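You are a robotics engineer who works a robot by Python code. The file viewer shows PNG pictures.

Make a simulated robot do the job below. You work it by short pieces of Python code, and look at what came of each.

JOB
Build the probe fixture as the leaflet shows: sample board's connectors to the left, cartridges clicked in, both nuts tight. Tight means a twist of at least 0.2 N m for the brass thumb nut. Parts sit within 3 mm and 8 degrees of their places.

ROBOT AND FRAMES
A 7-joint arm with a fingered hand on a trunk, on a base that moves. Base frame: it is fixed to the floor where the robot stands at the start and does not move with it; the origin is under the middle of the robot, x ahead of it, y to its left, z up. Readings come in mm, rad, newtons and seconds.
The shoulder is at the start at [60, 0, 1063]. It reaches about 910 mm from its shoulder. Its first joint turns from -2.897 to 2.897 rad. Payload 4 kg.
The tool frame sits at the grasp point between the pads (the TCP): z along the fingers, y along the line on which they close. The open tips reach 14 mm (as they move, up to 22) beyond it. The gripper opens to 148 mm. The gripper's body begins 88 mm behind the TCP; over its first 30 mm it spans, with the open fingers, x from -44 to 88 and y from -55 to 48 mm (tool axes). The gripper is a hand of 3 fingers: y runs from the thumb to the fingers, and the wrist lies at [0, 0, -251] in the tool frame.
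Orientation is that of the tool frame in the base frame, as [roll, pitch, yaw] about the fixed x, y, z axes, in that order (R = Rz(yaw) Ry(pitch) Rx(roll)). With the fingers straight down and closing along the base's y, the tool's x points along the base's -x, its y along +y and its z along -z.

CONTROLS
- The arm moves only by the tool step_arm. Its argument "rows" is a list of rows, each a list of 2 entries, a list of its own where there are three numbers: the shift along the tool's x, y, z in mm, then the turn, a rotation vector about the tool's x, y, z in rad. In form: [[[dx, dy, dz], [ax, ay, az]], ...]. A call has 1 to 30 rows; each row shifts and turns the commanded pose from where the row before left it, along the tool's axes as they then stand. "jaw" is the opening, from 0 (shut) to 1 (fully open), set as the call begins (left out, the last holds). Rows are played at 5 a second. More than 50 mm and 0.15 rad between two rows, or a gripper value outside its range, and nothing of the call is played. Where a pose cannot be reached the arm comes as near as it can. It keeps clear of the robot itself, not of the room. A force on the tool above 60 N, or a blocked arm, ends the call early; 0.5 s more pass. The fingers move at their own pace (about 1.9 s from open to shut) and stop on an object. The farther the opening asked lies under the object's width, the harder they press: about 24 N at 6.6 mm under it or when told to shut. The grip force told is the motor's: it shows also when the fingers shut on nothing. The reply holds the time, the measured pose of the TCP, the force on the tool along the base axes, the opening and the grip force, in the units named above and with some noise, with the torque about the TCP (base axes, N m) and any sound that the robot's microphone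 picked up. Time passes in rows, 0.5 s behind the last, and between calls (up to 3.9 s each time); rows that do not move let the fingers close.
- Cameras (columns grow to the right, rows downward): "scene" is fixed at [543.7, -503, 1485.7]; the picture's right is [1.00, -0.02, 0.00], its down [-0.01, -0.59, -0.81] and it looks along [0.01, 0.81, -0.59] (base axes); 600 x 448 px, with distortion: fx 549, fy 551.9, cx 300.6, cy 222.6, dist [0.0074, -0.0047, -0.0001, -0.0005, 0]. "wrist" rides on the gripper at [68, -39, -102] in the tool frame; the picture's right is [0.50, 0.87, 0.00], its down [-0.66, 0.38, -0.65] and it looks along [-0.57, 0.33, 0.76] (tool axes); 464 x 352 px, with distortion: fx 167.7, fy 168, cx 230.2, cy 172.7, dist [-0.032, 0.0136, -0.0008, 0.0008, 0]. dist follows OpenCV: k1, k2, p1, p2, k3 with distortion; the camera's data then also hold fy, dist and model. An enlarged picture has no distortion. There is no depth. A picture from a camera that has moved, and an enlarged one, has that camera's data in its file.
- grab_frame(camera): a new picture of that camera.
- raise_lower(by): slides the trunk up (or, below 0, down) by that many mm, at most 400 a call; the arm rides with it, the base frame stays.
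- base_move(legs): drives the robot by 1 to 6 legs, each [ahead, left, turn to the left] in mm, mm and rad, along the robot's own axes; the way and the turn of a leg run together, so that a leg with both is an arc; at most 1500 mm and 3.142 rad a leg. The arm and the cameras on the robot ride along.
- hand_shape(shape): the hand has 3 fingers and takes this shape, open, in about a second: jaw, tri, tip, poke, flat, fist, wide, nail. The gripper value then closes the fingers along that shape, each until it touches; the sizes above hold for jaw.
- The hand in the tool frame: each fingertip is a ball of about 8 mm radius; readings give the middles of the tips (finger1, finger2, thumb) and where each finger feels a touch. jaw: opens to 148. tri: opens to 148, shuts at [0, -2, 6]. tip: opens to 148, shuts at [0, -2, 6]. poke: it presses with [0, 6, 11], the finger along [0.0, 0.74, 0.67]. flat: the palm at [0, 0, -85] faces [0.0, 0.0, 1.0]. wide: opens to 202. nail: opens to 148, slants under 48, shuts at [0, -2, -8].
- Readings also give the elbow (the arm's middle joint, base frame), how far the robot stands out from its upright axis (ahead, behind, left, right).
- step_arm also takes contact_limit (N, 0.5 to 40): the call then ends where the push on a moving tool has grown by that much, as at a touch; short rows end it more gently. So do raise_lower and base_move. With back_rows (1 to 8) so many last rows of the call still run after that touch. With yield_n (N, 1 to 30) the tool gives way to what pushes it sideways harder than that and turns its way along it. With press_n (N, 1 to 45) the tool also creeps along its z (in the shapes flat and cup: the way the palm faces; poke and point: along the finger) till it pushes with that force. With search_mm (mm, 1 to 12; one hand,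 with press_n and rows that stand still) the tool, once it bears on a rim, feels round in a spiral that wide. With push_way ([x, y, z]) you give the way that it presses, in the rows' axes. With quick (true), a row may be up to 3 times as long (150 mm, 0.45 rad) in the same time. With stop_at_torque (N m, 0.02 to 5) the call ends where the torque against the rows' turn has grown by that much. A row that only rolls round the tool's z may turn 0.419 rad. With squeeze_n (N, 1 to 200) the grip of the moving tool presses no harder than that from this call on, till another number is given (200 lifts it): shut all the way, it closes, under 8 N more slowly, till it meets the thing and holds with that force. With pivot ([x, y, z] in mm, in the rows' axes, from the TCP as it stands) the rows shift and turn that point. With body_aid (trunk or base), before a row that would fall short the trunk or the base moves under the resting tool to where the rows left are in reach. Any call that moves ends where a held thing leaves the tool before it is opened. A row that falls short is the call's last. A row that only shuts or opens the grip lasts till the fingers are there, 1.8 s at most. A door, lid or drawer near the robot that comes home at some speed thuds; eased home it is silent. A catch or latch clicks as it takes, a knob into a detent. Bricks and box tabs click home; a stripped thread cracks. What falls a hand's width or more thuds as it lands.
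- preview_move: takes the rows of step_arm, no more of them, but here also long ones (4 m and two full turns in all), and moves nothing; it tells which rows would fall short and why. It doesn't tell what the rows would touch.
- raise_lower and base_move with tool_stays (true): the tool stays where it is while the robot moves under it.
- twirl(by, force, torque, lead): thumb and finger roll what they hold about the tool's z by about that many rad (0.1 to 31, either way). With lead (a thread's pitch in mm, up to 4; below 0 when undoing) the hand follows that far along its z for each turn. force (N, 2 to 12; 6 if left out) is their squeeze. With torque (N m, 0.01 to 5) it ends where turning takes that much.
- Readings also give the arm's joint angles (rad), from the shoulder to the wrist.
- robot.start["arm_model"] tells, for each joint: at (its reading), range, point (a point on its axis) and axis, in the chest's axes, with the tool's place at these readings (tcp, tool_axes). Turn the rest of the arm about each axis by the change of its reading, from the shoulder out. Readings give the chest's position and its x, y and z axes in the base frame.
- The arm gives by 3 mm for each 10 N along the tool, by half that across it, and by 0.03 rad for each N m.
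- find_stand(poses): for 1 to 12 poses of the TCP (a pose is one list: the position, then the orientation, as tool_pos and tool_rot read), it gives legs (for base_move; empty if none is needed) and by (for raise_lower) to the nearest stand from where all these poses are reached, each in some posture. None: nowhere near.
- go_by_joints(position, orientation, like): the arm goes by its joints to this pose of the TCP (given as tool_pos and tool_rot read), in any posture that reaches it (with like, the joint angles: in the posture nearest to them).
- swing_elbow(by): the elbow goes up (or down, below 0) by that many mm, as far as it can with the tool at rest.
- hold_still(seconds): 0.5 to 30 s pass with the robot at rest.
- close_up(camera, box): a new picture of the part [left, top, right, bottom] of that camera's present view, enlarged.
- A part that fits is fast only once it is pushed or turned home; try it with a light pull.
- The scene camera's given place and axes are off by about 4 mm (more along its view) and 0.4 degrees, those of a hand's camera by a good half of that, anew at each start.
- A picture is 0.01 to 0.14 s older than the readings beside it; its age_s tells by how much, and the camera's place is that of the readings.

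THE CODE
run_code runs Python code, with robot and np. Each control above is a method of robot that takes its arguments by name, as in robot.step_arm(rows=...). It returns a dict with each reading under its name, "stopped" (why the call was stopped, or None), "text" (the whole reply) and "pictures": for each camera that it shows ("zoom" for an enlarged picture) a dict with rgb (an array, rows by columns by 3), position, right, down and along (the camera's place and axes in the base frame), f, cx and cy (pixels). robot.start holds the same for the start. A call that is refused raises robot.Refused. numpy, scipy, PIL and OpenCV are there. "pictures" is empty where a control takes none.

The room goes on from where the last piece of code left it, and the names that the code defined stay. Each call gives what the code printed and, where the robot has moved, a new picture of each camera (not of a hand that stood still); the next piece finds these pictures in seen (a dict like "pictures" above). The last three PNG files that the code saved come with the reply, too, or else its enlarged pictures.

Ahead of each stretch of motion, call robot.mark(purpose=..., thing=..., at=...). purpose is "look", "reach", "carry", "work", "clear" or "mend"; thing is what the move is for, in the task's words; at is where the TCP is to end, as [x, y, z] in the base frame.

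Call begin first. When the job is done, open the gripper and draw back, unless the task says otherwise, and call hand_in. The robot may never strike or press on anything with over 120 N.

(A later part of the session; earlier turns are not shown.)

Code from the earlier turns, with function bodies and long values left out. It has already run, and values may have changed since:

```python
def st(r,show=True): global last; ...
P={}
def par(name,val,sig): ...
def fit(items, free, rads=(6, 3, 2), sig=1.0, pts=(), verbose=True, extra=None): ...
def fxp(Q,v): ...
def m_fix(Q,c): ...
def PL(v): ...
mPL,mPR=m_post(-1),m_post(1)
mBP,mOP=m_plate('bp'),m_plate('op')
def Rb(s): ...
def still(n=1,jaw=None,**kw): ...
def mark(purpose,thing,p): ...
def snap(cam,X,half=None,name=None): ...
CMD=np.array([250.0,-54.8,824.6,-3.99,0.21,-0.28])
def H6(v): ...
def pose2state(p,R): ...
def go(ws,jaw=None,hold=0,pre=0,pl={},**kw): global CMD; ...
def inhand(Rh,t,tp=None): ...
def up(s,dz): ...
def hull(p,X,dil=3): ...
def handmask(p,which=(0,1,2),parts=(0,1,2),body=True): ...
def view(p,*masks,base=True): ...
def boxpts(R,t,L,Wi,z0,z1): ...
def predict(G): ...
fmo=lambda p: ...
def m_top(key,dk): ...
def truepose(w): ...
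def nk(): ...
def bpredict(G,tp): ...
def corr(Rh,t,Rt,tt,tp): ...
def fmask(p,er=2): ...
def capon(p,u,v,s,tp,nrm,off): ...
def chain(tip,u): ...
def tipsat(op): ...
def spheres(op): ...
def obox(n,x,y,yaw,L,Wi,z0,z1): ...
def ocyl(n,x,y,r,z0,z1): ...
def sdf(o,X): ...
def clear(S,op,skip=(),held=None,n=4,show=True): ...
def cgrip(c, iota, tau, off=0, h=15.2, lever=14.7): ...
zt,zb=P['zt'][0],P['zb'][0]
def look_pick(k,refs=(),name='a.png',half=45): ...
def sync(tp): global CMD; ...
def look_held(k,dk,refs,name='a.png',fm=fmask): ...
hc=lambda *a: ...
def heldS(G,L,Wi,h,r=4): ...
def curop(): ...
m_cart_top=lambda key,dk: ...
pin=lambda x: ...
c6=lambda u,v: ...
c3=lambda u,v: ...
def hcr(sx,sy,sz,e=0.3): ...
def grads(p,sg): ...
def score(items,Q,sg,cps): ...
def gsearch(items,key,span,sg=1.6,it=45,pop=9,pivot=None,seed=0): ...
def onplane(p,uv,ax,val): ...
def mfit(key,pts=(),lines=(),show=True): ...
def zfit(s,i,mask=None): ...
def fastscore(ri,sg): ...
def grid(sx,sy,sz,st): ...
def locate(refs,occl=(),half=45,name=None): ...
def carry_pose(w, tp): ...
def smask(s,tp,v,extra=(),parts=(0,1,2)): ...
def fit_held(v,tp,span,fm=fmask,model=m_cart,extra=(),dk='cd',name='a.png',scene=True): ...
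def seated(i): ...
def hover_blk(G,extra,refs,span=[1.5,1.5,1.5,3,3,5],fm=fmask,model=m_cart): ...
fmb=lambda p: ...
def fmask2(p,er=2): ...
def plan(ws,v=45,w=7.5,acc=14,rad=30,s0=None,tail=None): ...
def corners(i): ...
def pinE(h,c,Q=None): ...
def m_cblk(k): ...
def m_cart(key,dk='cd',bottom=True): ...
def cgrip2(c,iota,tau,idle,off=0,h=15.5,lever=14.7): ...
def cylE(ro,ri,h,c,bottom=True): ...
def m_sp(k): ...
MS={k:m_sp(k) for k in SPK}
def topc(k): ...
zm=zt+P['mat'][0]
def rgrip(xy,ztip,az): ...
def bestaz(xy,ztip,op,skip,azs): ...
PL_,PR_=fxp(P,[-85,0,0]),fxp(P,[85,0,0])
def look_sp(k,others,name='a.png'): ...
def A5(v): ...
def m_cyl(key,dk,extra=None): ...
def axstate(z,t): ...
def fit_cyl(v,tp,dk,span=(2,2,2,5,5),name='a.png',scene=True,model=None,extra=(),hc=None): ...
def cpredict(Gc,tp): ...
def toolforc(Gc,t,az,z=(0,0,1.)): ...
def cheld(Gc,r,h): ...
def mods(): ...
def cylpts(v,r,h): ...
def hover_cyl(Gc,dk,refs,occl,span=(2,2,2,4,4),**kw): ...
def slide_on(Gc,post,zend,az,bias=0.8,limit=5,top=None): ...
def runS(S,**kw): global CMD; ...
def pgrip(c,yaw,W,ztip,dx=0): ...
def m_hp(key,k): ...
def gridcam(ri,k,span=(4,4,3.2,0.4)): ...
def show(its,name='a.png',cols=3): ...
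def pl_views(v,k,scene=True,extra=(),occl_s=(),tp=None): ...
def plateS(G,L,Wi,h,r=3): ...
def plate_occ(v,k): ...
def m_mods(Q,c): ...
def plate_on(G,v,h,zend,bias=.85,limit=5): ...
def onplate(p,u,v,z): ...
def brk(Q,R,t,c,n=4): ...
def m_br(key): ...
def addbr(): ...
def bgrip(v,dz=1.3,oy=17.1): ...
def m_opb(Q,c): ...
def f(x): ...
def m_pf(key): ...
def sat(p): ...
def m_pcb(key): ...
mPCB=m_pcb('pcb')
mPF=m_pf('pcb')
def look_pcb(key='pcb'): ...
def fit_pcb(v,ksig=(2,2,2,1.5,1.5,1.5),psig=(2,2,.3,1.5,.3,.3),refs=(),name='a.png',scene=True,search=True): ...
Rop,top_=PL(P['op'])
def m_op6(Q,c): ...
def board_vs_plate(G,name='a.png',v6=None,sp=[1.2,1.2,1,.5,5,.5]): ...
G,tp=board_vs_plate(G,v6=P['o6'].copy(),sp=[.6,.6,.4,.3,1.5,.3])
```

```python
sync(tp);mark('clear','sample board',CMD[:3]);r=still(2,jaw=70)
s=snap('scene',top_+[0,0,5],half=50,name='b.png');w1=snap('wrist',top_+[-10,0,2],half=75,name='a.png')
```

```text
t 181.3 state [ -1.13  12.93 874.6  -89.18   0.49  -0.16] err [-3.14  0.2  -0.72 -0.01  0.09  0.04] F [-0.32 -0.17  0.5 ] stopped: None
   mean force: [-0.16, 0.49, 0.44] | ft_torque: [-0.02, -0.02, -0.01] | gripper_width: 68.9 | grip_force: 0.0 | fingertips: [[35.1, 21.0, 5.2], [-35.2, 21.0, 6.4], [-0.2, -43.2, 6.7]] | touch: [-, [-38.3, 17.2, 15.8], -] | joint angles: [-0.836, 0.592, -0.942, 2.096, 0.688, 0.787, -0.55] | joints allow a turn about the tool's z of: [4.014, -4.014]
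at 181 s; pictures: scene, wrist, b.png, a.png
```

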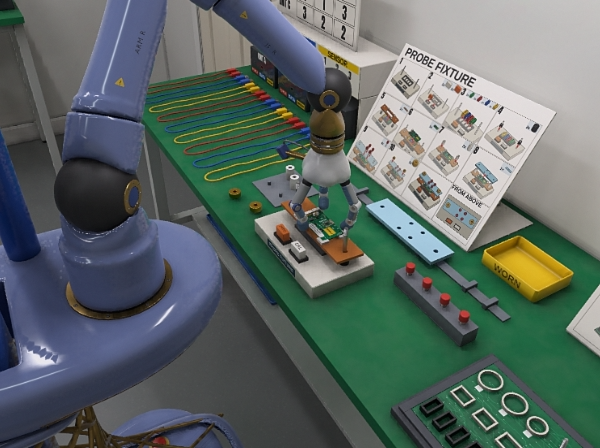

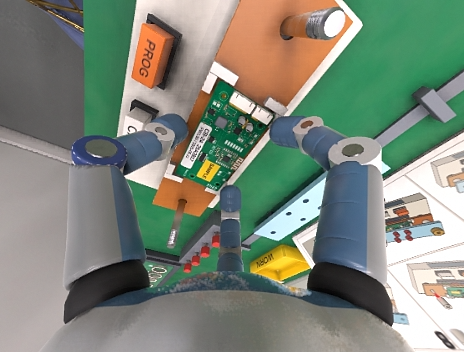

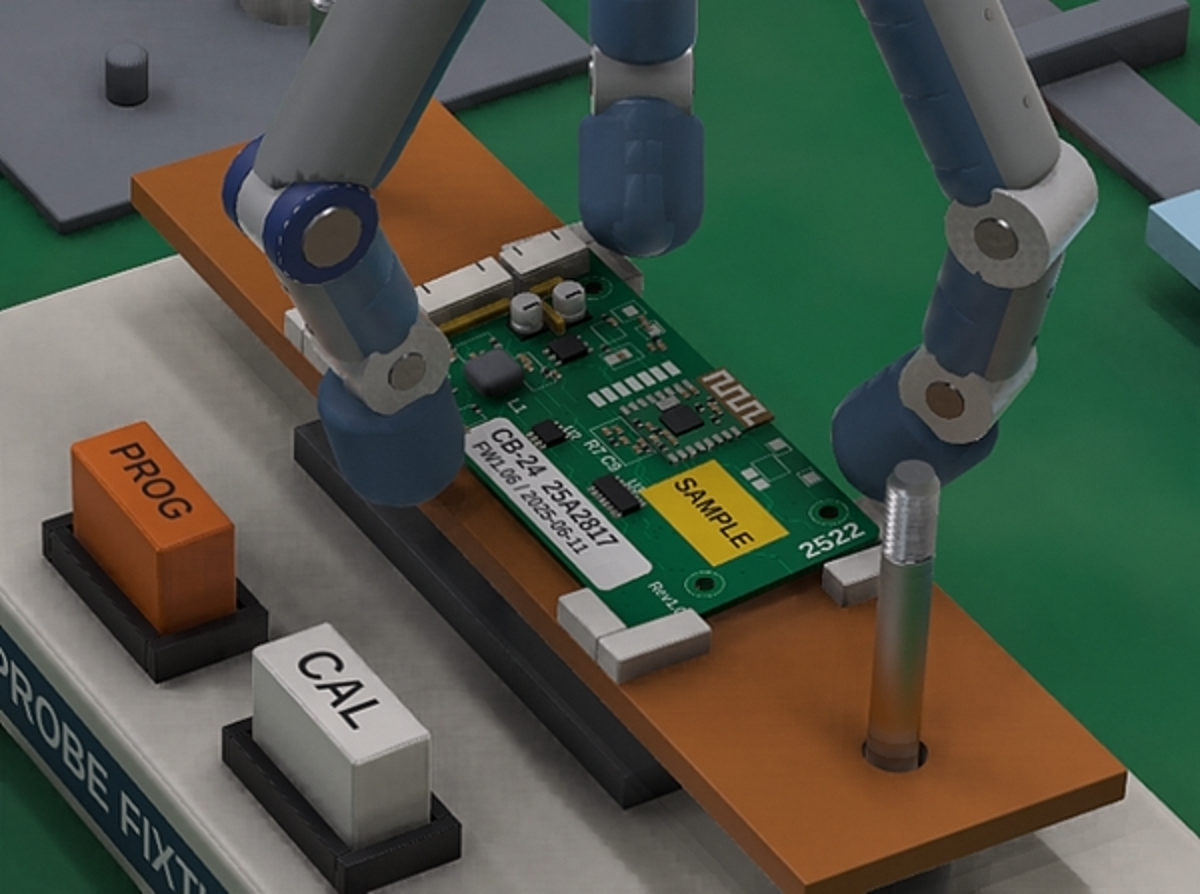

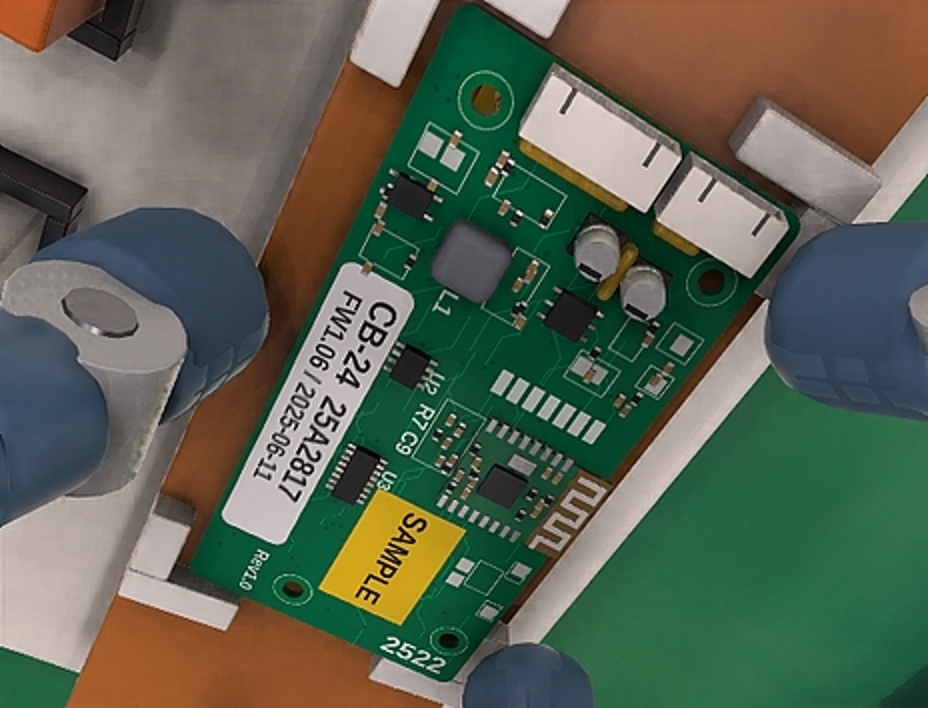

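```python
def board_rest(v,name='a.png',v6=None,sp=[1.2,1.2,1,.5,4,.5],bs=[2,2,3,1.5,6,4],wrist=True):
    par('o6',P['o6'].copy() if v6 is None else v6,[1,1,1,1,3,1]);Rop,top_=H6(P['o6'])
    posts=[cylpts(np.r_[PL_[:2],zb+26,0,0],4.2,53),cylpts(np.r_[PR_[:2],zb+26,0,0],4.2,53)]
    rf=locate([(fxp(P,[-30,-64,15]),m_fix),(PL_+[0,0,60],mPL),(PR_+[0,0,55],mPR),(PL(P['bp'])[1]+[20,0,0],mBP)],mods()[:2]+[boxpts(Rop,top_,100,60,-6,12)],half=50)
    k=nk();tp=truepose(rf[0][0]);R,t=H6(v)
    occ=[boxpts(R,t,90,45,-2,1),boxpts(R,t+R@[-40,4,0],9,34,0,7)]+posts
    ri=[]
    for x,h in [([-55,-12,0],55),([-62,12,0],55),([70,-5,0],44)]:
        q=snap('wrist',top_+Rop@x,half=h);ri.append((view(q,handmask(q,parts=(2,),body=False),*[hull(q,e,4) for e in occ]),m_op6))
    par('pcb',v,[2,2,2,2,4,4]);_,ps=look_pcb();its=[]
    for p in ps:
        hm=handmask(p,body=False,parts=(2,));its+=[(view(sat(p),hm),mPCB),(view(p,hm),mPF)]
    q=snap('scene',v[:3],half=50);q['tp']=tp;hm=handmask(q);its+=[(view(q,hm),mPF)]
    for x in (-65,65):
        q2=snap('scene',top_+[x,0,0],half=50);q2['tp']=tp;ri.append((view(q2,handmask(q2),*[hull(q2,e,4) for e in occ]),m_op6))
    gsearch(ri,'o6',sp,it=30,pop=7);gsearch(its,'pcb',bs,it=60,pop=9)
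    fit(rf+ri+its,[k,'pcb','o6'],rads=(3,2.5,2));show(ri+its,name,4)
    tp=truepose(ps[0]);R,t=H6(P['pcb']);Rop,top_=H6(P['o6'])
    print('bottom corners LF RF RB LB in plate frame',[(Rop.T@(t+R@[a*45,b*22.5,-1.6]-top_)).round(1).tolist() for a,b in [(-1,-1),(1,-1),(1,1),(-1,1)]])
    print('tool',pose2state(*tp),'in plate frame',Rop.T@(tp[0]-top_));return tp
tp=board_rest(np.r_[2,1.4,860.3,.9,5,0])
```

```text
n 650 median px 0.26
  n181.3 [ 0.45 -2.46  0.05 -0.46  1.04  1.8 ] +- [0.04 0.09 0.09 0.66 0.32 0.29]
  pcb [  4.12   2.78 861.19   0.64   3.09   0.03] +- [0.05 0.04 0.08 0.05 0.22 0.1 ]
  o6 [  3.47   1.28 856.76   0.44  -2.73  -0.11] +- [0.04 0.03 0.06 0.03 0.09 0.03]
bottom corners LF RF RB LB in plate frame [[-44.3, -21.1, 0.7], [45.7, -20.8, 0.6], [45.6, 24.0, 5.1], [-44.4, 23.7, 5.3]]
tool [  1.94  12.77 875.66 -89.16   0.45  -0.25] in plate frame [-1.41 10.59 19.43]
at 181 s; pictures: a.png
```

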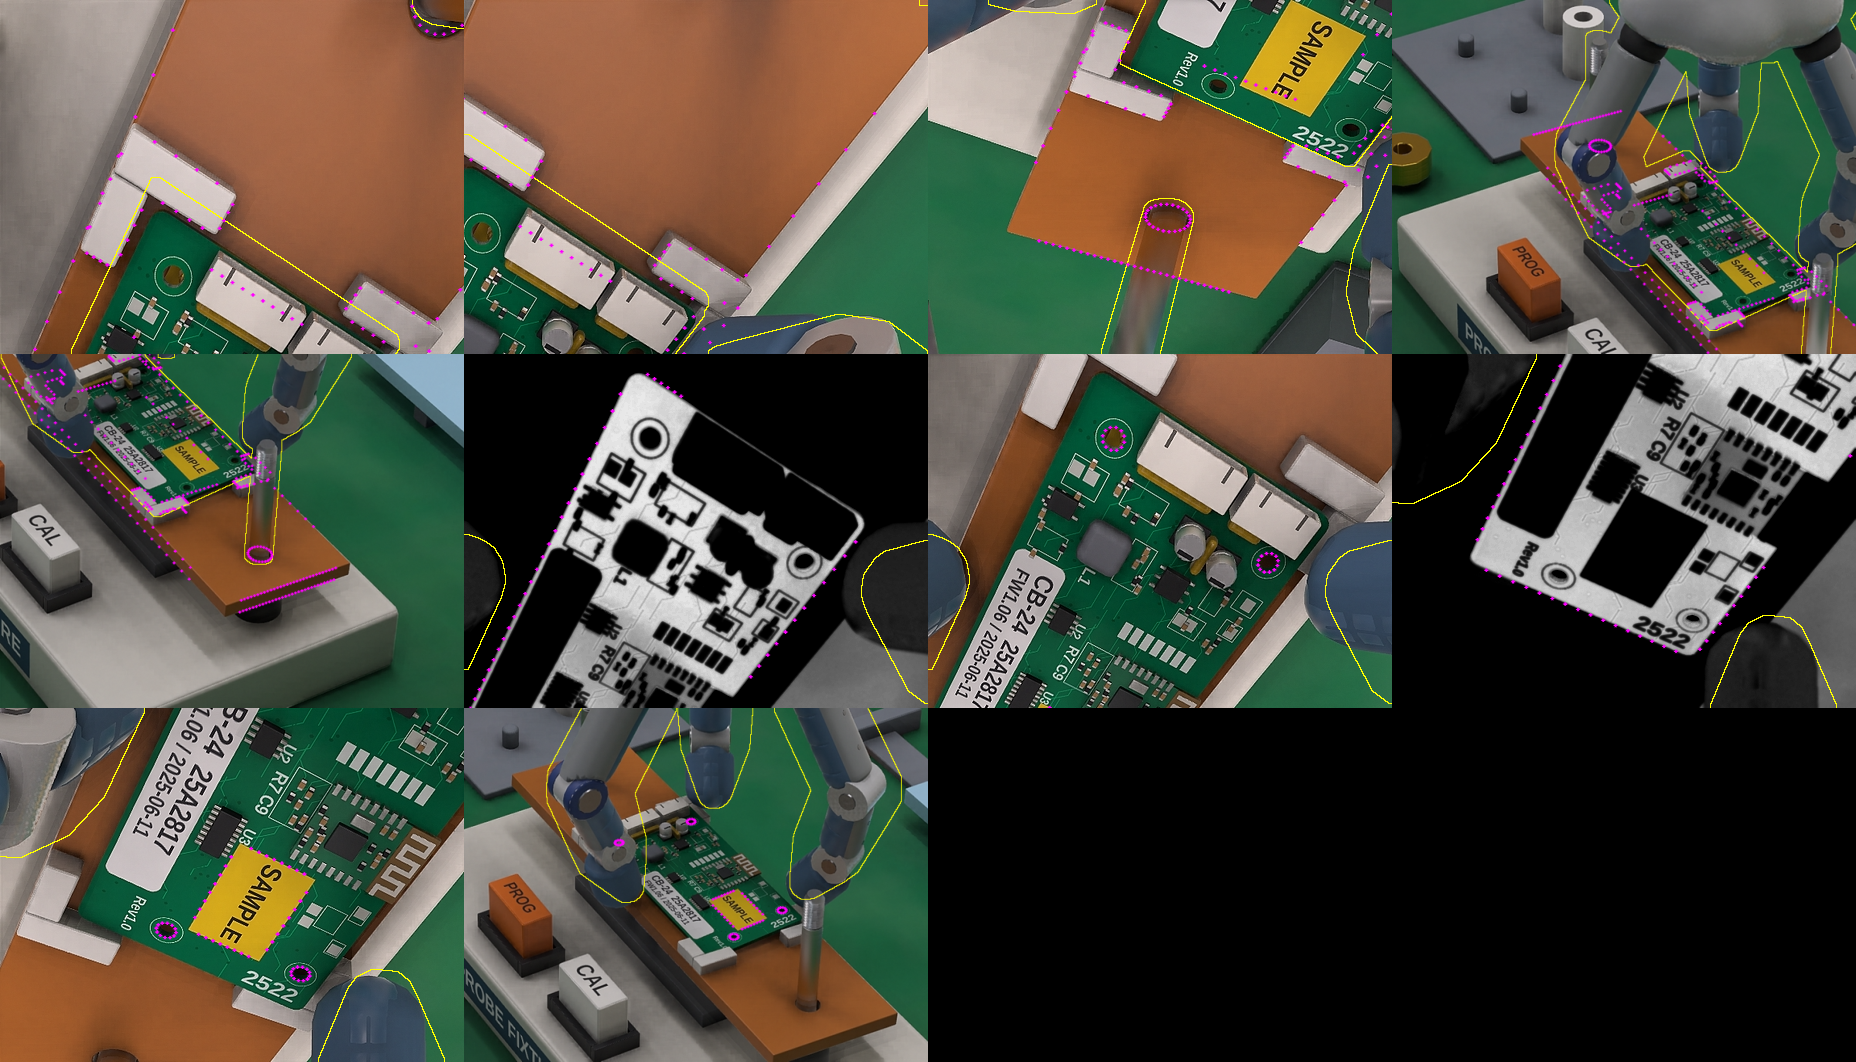

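```python
sync(tp)
par('op',[P['o6'][0],P['o6'][1]-.3,P['o6'][3],856.3],[1,1,.5,.3]);obox('op',*P['op'][:2],P['op'][2],210,58,zb+19.6,zb+25.6);addbr()
Rop,top_=PL(P['op'])
pre=np.r_[top_+Rop@[3-43.3,33.5-25,10.3+6],-89.4,0,0]
end=pre.copy();end[:2]+=(Rop@[-2.6,-7.3,0])[:2]
w=[CMD+[-2,0,7,0,0,0],up(pre,9),pre]
S=plan(w,s0=CMD,v=14,w=3,acc=6,rad=6,tail=(3,2.5));print(S.round(1)[:,:3].T)
c=clear(S[2:],84);c=clear(end,84)
mark('mend','sample board',end[:3])
r=go(w,jaw=84,pl=dict(v=14,w=3,acc=6,rad=6,tail=(3,2.5)))
s=snap('scene',top_+[-10,0,5],half=50,name='b.png')
```

```text
[[  1.9   1.2  -5.2 -18.  -30.8 -36.9 -36.9 -36.9]
 [ 12.8  12.8  12.3  11.    9.8   9.2   9.2   9.2]
 [875.7 878.4 882.5 882.1 881.8 877.7 874.5 872.6]]
  clearance [(3.4, 'op', 'f0.2', np.float64(5.0)), (5.8, 'brS-1-1', 'f2.2', np.float64(5.0)), (6.8, 'brE-1-1', 'f2.2', np.float64(5.0)), (9.0, 'brE-11', 'f0.2', np.float64(0.0))]
  clearance [(2.5, 'op', 'f0.2', np.float64(0.0)), (7.6, 'prog', 'f2.2', np.float64(0.0)), (11.1, 'red', 'f1.2', np.float64(0.0)), (11.4, 'blue', 'f1.2', np.float64(0.0))]
t 183.1 state [-39.04  10.32 872.4  -89.35   0.03   0.06] err [-2.15  1.14 -0.2   0.05  0.03  0.06] F [-0.06 -0.31  0.  ] stopped: None
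   ft_torque: [0.04, -0.01, -0.01] | gripper_width: 83.9 | grip_force: 0.0 | fingertips: [[42.8, 24.3, 5.7], [-42.4, 25.1, 5.8], [0.2, -50.0, 5.9]] | joint angles: [-0.932, 0.609, -0.948, 2.089, 0.707, 0.799, -0.468] | joints allow a turn about the tool's z of: [3.84, -4.189]
at 183 s; pictures: scene, wrist, b.png
```

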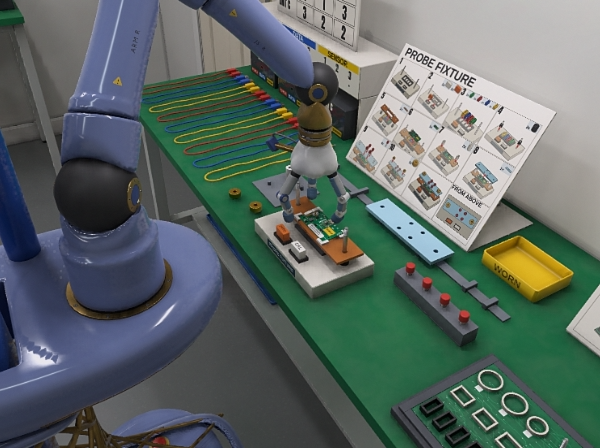

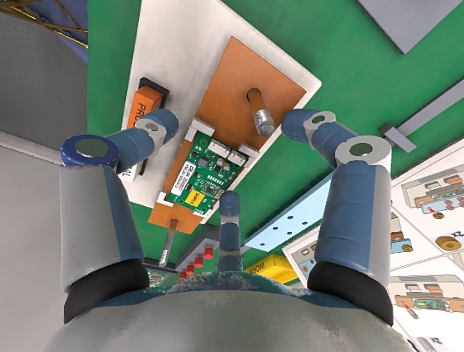

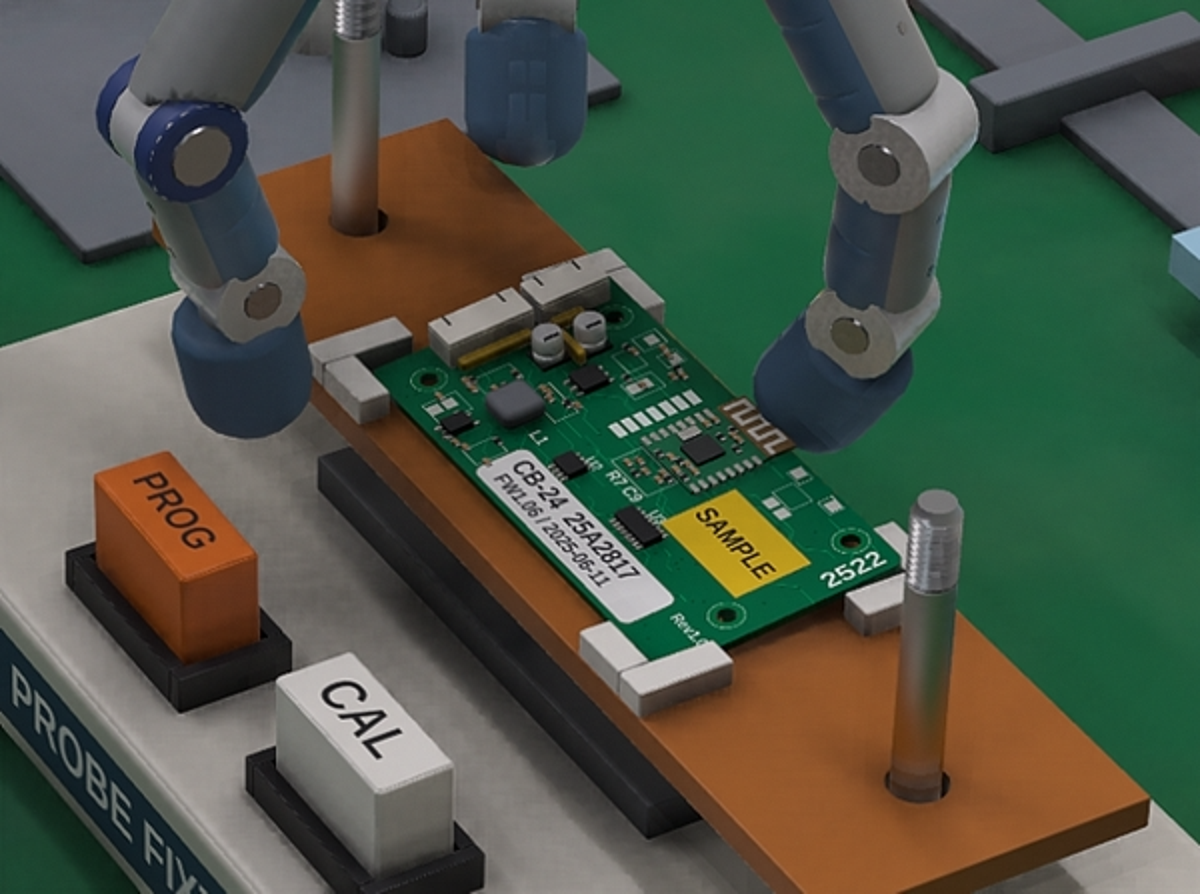

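```python
tp=board_rest(np.r_[4,2.2,860.7,.6,5.8,0],v6=np.r_[P['op'][[0,1,3,2]],0,0],sp=[1,1,.5,.5,1.5,.5],bs=[1.5,1.5,1.5,1,3,2])
Rop,top_=H6(P['o6']);print('finger2 in plate frame',Rop.T@(tp[0]+tp[1]@np.array(last['fingertips'][1])-top_))
```

```text
n 785 median px 0.21
  n183.1 [ 1.06 -3.19 -1.01 -1.25 -0.73 -0.37] +- [0.05 0.07 0.09 0.54 0.3  0.3 ]
  pcb [  4.15   2.29 860.76   0.64   6.09  -0.06] +- [0.05 0.04 0.06 0.05 0.17 0.08]
  o6 [  3.48   0.99 856.4    0.45  -0.    -0.05] +- [0.05 0.03 0.05 0.03 0.08 0.03]
bottom corners LF RF RB LB in plate frame [[-44.2, -21.0, 0.3], [45.8, -20.8, 0.4], [45.6, 24.0, 5.2], [-44.4, 23.7, 5.1]]
tool [-35.97   8.98 872.88 -89.23  -0.     0.09] in plate frame [-39.37   8.3   16.51]
finger2 in plate frame [ 2.87 33.64 10.61]
at 183 s; pictures: a.png
```

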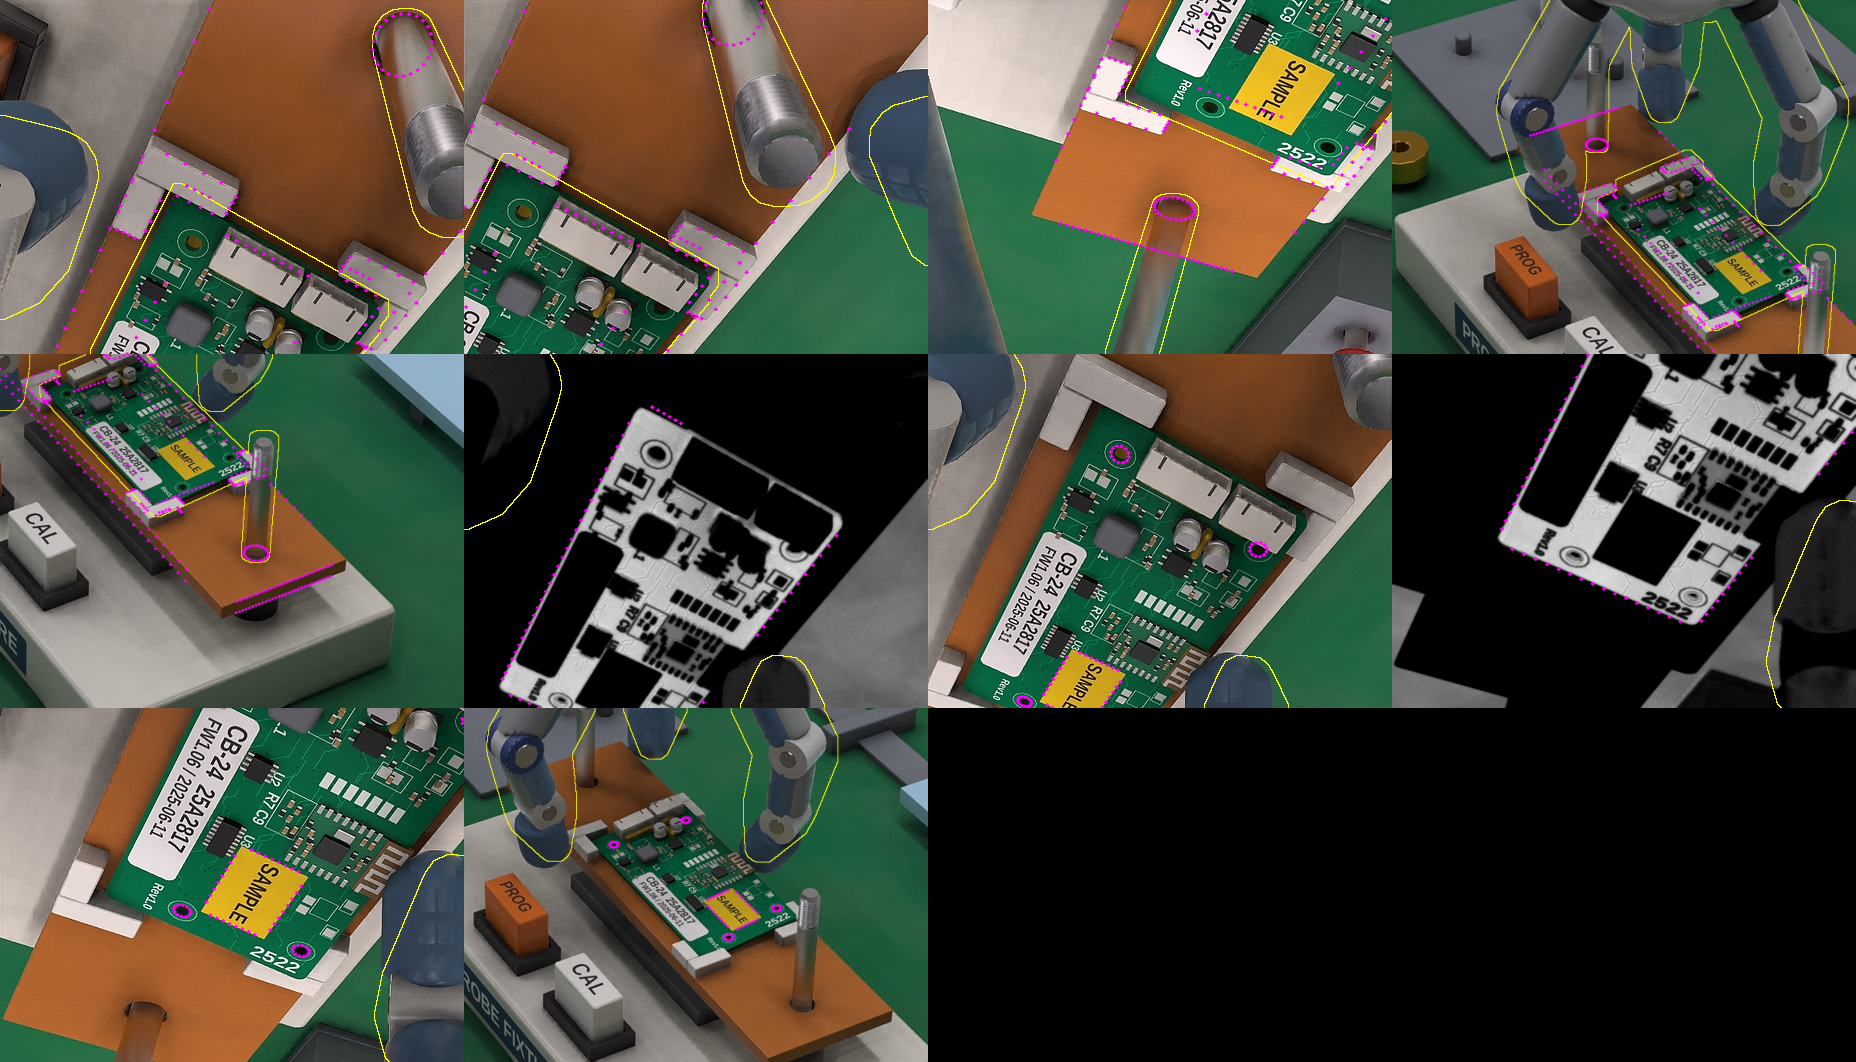

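```python
sync(tp);e=CMD.copy();e[:2]+=(Rop@[-3.2,-7.4,0])[:2];e[2]-=.3
r=go([e],pl=dict(v=1.6,w=1,acc=2),contact_limit=3)
s=snap('scene',top_+[-10,0,5],half=50,name='b.png')
```

```text
t 184.6 state [-43.26   1.57 871.7  -89.24   0.04  -0.11] err [-4.15  0.01 -0.88 -0.01  0.04 -0.2 ] F [ 0.21 -0.46  0.6 ] stopped: None
   ft_torque: [-0.04, -0.03, 0.02] | gripper_width: 84.0 | grip_force: 0.0 | fingertips: [[42.8, 24.3, 5.7], [-44.5, 25.8, 5.8], [0.2, -50.0, 5.9]] | touch: [-, [-46.5, 22.8, 14.7], -] | joint angles: [-0.958, 0.595, -0.951, 2.115, 0.705, 0.782, -0.456] | joints allow a turn about the tool's z of: [3.84, -4.189]
at 185 s; pictures: scene, wrist, b.png
```

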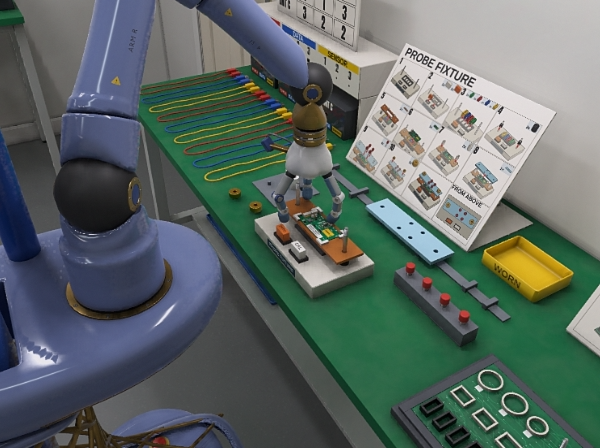

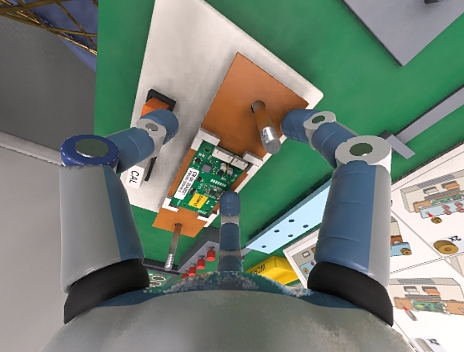

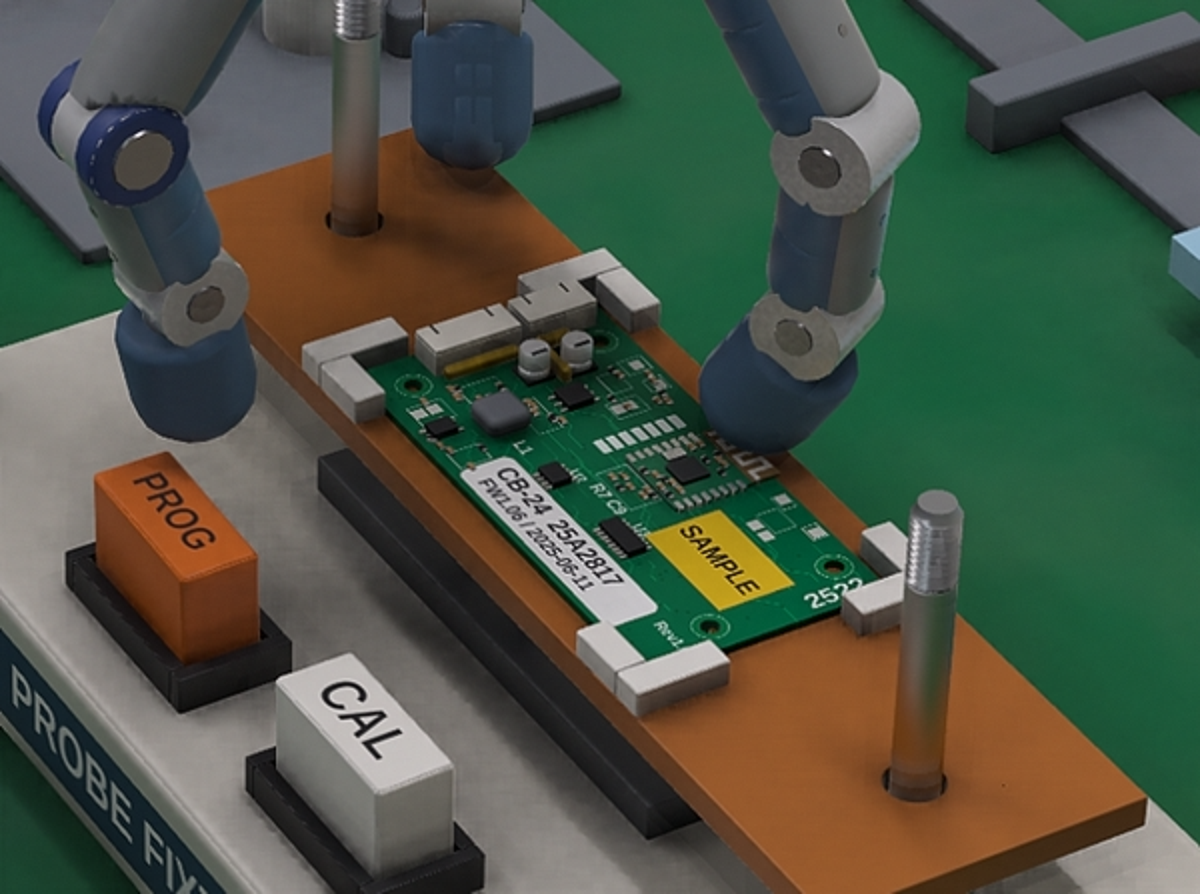

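```python
tp=board_rest(np.r_[2.8,0.3,858.1,.6,0,0],v6=np.r_[P['o6'][:4],0,0],sp=[1.3,1.3,.5,.5,2,.5],bs=[1.5,1.5,1,1,2,1])
sync(tp)
for k_ in ('ws2','ws1'):
    print(k_,P[k_],[(round(c,1),a) for c,a in bestaz(P[k_],zm+30-5.5,36,(k_,)+(('ws2',) if k_=='ws1' else ()),range(-150,31,15))])
print(P['wsd'],MS.keys())
```

```text
n 891 median px 0.27
  n184.6 [ 1.35 -2.46  0.86 -1.81  1.65 -0.41] +- [0.06 0.07 0.11 0.55 0.35 0.31]
  pcb [  3.37  -0.   858.33   0.54  -0.7   -0.1 ] +- [0.06 0.04 0.06 0.06 0.16 0.08]
  o6 [  3.06   0.58 856.39   0.59  -0.23  -0.08] +- [0.04 0.03 0.04 0.03 0.07 0.03]
bottom corners LF RF RB LB in plate frame [[-44.7, -23.1, 0.5], [45.3, -23.1, 0.5], [45.3, 21.9, 0.2], [-44.7, 21.9, 0.1]]
tool [-41.17   1.48 872.13 -89.2    0.05   0.06] in plate frame [-44.2    1.29  15.8 ]
ws2 [-207.81   62.26] [(14.9, -15), (14.9, -135), (10.8, -30), (10.8, -150), (10.5, 0), (10.5, -120), (2.7, -45), (2.4, 15), (2.4, -105), (-4.2, -60), (-4.4, 30), (-4.4, -90), (-7.1, -75)]
ws1 [-248.66   73.43] [(31.8, -45), (26.5, -30), (26.5, -150), (26.0, -60), (22.2, -15), (22.2, -135), (21.9, 15), (21.9, -75), (21.9, -105), (20.5, 0), (20.5, -120), (20.4, 30), (20.4, -90)]
[10.    4.45 30.  ] dict_keys(['bs1', 'bs2', 'ws1', 'ws2', 'n1', 'n2'])
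at 185 s; pictures: a.png
```

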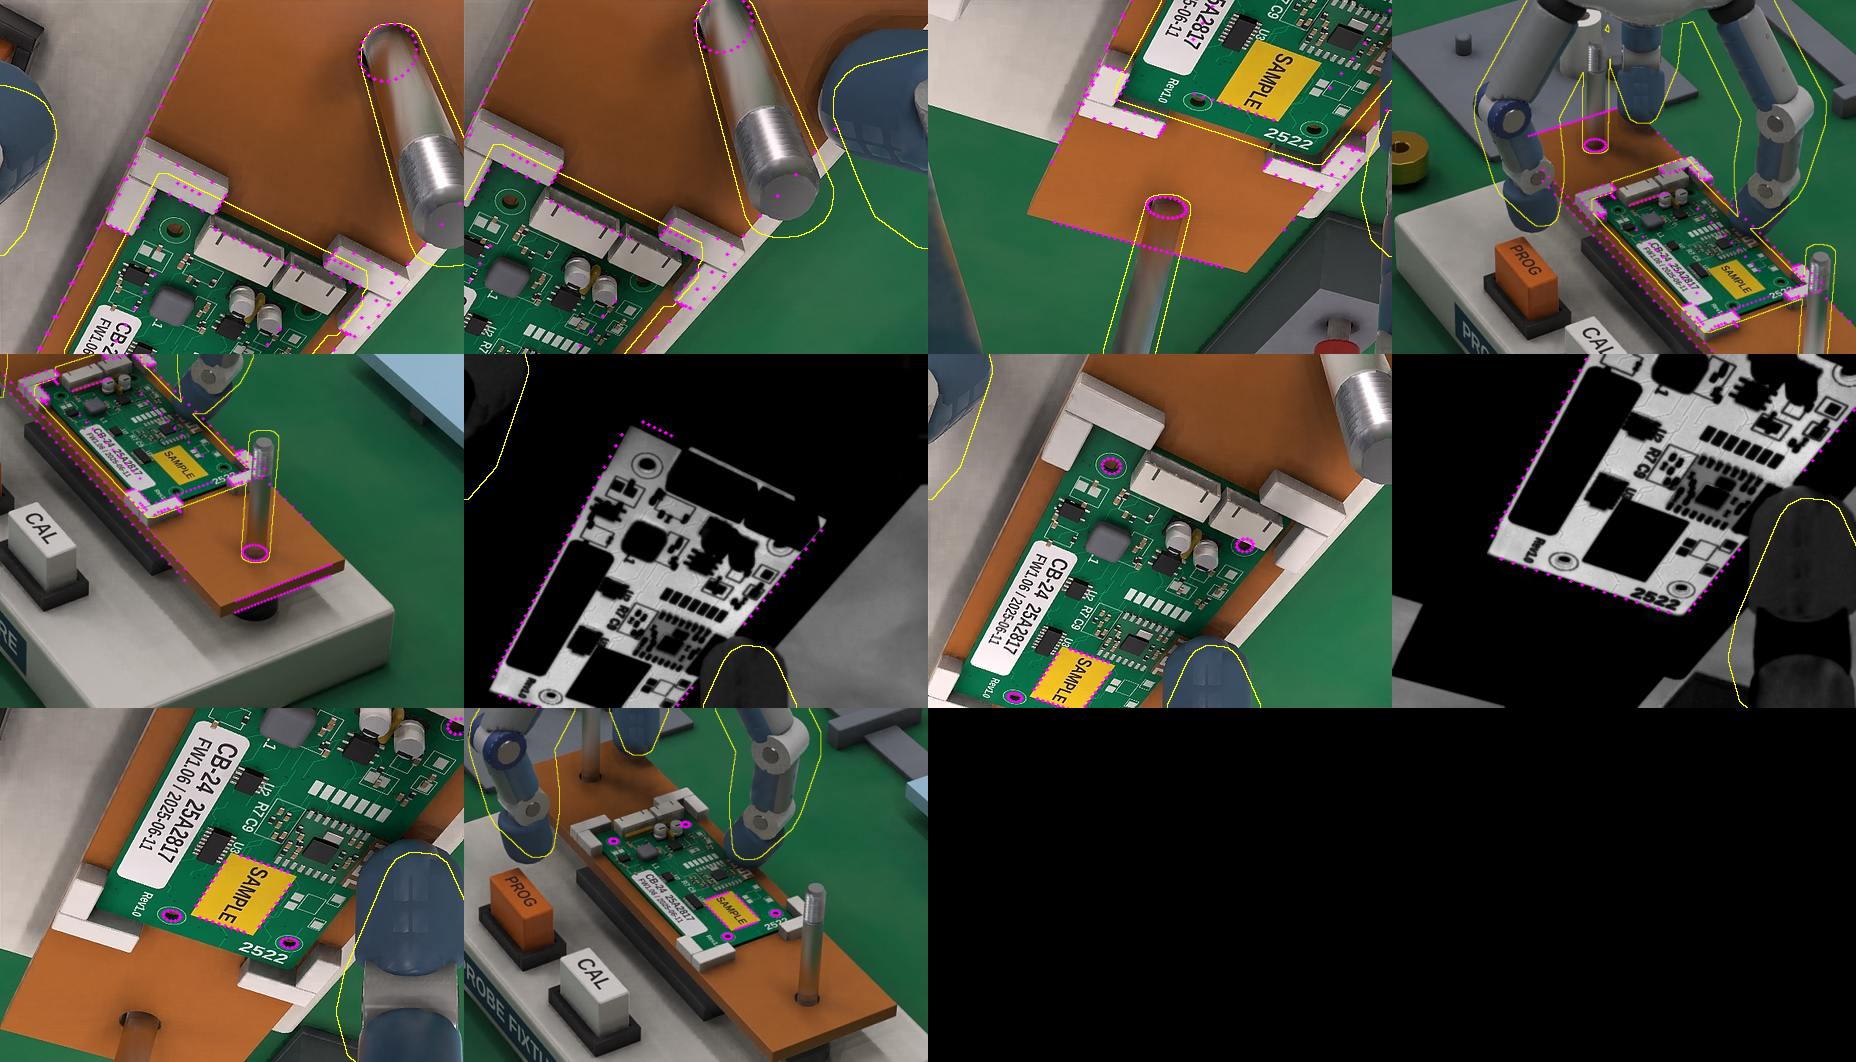

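```python
par('op',np.r_[P['o6'][[0,1,3]],856.35],[1,1,.5,.3]);obox('op',*P['op'][:2],P['op'][2],210,58,zb+19.6,zb+25.6);addbr()
obox('pcb',*P['pcb'][:2],P['pcb'][3],90,45,856.4,864.5)
g=rgrip(P['ws2'],zm+30-5.5,-127)
w=[up(CMD,80)+[0,4,0,0,0,0],np.r_[-165,50,945,-120,0,0],up(g,60),g]
PF2=dict(v=42,acc=16,rad=30,tail=(6,3))
S=plan(w,s0=CMD,**PF2);print(S.round(0)[:,:3].T)
for op in (84,60,36): c=clear(S[2:8],op)
c=clear(S[8:],36,skip=('ws2',));c=clear(S[8:],50,skip=('ws2',))
```

```text
[[ -41.  -41.  -41.  -45.  -74. -104. -134. -165. -194. -207. -208. -208. -208. -208.]
 [   1.    2.    3.    6.   17.   28.   39.   50.   58.   62.   62.   62.   62.   62.]
 [ 872.  880.  904.  942.  950.  949.  947.  939.  910.  874.  849.  840.  837.  834.]]
  clearance [(15.7, 'postL', 'f0.2', np.float64(0.0)), (26.6, 'pcb', 'f1.2', np.float64(0.0)), (33.3, 'brS-1-1', 'f2.2', np.float64(0.0)), (33.4, 'brE-1-1', 'f2.2', np.float64(0.0))]
  clearance [(10.6, 'postL', 'f0.2', np.float64(0.0)), (26.0, 'pcb', 'f1.2', np.float64(0.0)), (29.6, 'brS-1-1', 'f2.2', np.float64(0.0)), (29.7, 'brE-1-1', 'f2.2', np.float64(0.0))]
  clearance [(8.6, 'postL', 'f0.2', np.float64(0.0)), (26.0, 'pcb', 'f2.2', np.float64(0.0)), (29.1, 'brS-1-1', 'f2.2', np.float64(0.0)), (29.2, 'brE-1-1', 'f2.2', np.float64(0.0))]
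  clearance [(13.0, 'peg2', 'f1.2', np.float64(5.0)), (14.3, 'ws1', 'f0.2', np.float64(5.0)), (16.5, 'mat', 'f0.2', np.float64(5.0)), (19.5, 'bench', 'f0.2', np.float64(5.0))]
  clearance [(15.7, 'ws1', 'f0.2', np.float64(4.6)), (16.5, 'mat', 'f0.2', np.float64(5.0)), (17.2, 'peg2', 'f1.2', np.float64(5.0)), (19.3, 'peg0', 'f2.2', np.float64(5.0))]
at 185 s; pictures: none, as the robot has not moved
```

```python
mark('reach','white spacer',g[:3])
r=go(w,jaw=38,pl=PF2,squeeze_n=7)
def look_sp(k,others,name='a.png',h=20):
    ri=locate([(np.r_[P[j],zm+h],MS[j]) for j in [k]+others],name=name);tp=truepose(ri[0][0])
    print('true tool',pose2state(*tp),'err',pose2state(*tp)-CMD);return tp
tp=look_sp('ws2',['ws1'])
s2=snap('scene',np.r_[3,0,zb+25],half=60,name='b.png')
```

```text
t 187.6 state [-210.47   62.44  832.2  -127.34   -0.28    0.07] err [-2.66  0.19 -2.03 -0.34 -0.28  0.07] F [ 0.13 -0.18  0.5 ] stopped: None
   ft_torque: [0.0, -0.02, -0.01] | gripper_width: 37.6 | grip_force: 0.1 | fingertips: [[23.0, 13.1, 5.9], [-22.6, 14.0, 6.4], [-0.1, -27.5, 6.2]] | joint angles: [-1.122, 0.981, -0.956, 1.663, 0.927, 1.018, 0.494] | joints allow a turn about the tool's z of: [2.618, -4.887]
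true tool [-207.87   62.2   831.62 -127.31   -0.24    0.12] err [-0.06 -0.06 -2.61 -0.31 -0.24  0.12]
at 188 s; pictures: scene, wrist, a.png, b.png
```

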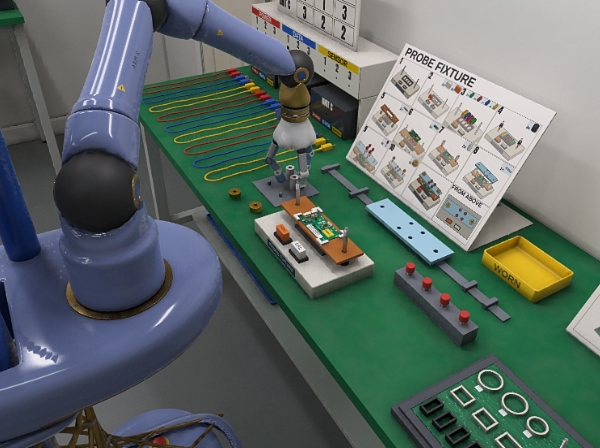

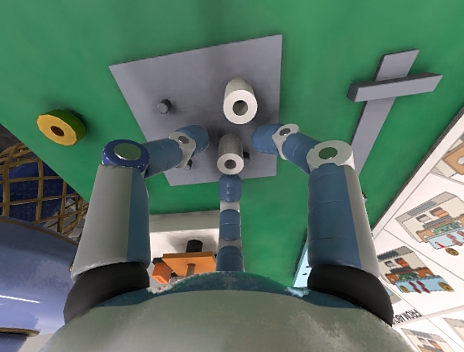

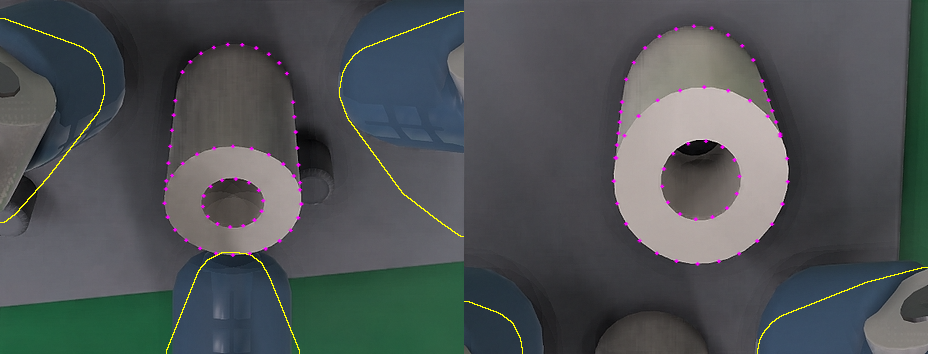

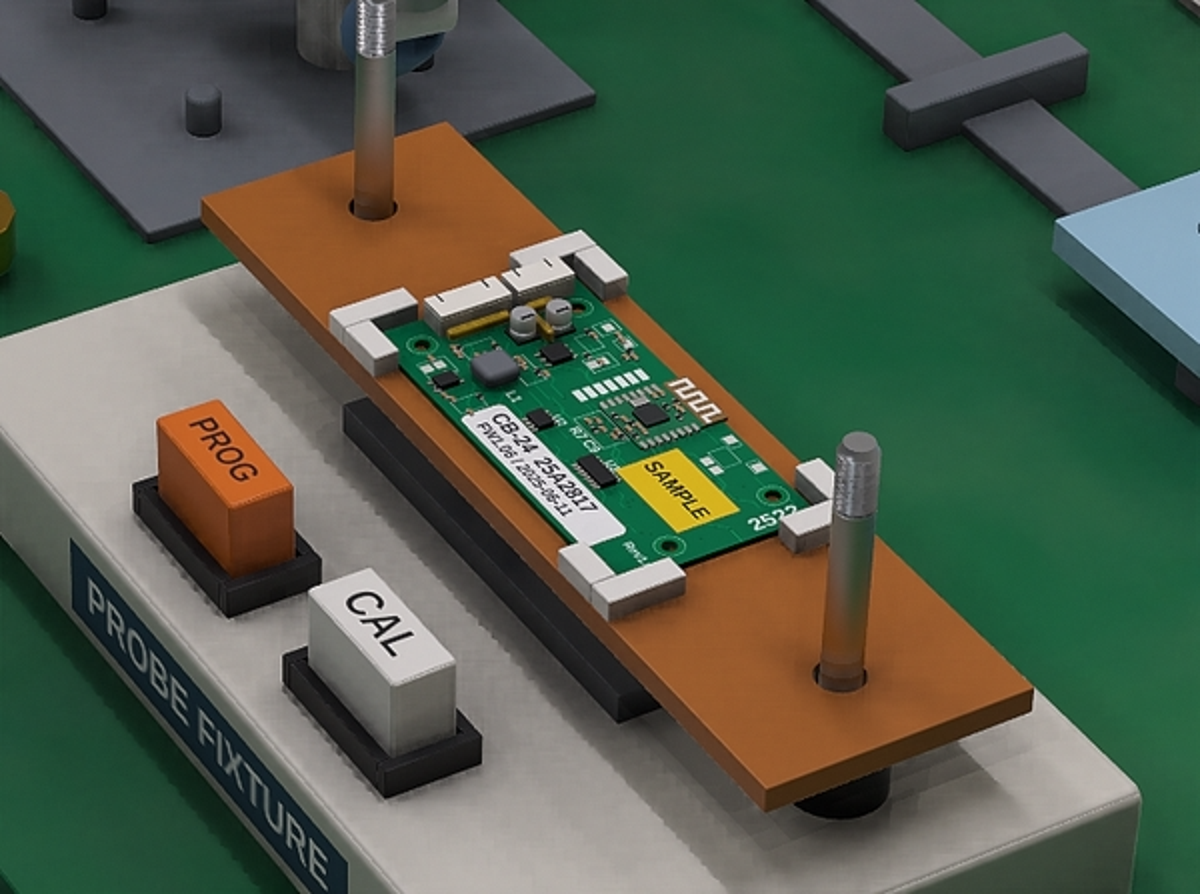

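```python
sync(tp);r=still(5,jaw=0,squeeze_n=7)
w_=snap('wrist',np.r_[P['ws2'],zm+20],half=40);carry_pose(w_,tp)
Gc,its=fit_cyl(np.r_[P['ws2'],zm,0,0],tp,'wsd');print(Gc)
```

```text
t 189.8 state [-210.38   62.4   832.4  -127.34   -0.28    0.07] err [-2.51  0.19  0.78 -0.03 -0.04 -0.05] F [-0.26  0.14  0.6 ] stopped: None
   mean force: [-0.05, 0.02, -0.05] | ft_torque: [-0.02, 0.01, -0.01] | gripper_width: 14.4 | grip_force: 7.0 | fingertips: [[14.3, 8.1, 5.9], [-14.3, 6.9, 5.8], [-0.2, -13.6, 6.1]] | touch: [[9.1, 4.7, 5.6], [-7.9, 6.0, 5.6], [0.5, -8.5, 5.8]] | joint angles: [-1.122, 0.979, -0.956, 1.665, 0.927, 1.018, 0.494] | joints allow a turn about the tool's z of: [2.618, -4.887]
was [-207.81   62.26  803.93    0.      0.  ] 
held [-208.49   63.63  804.45   -0.69   -0.18] 51.7
(array([ 0.01,  0.  , -1.  ]), array([ 1.38,  0.89, 27.17]))
at 190 s; pictures: scene, wrist, a.png
```

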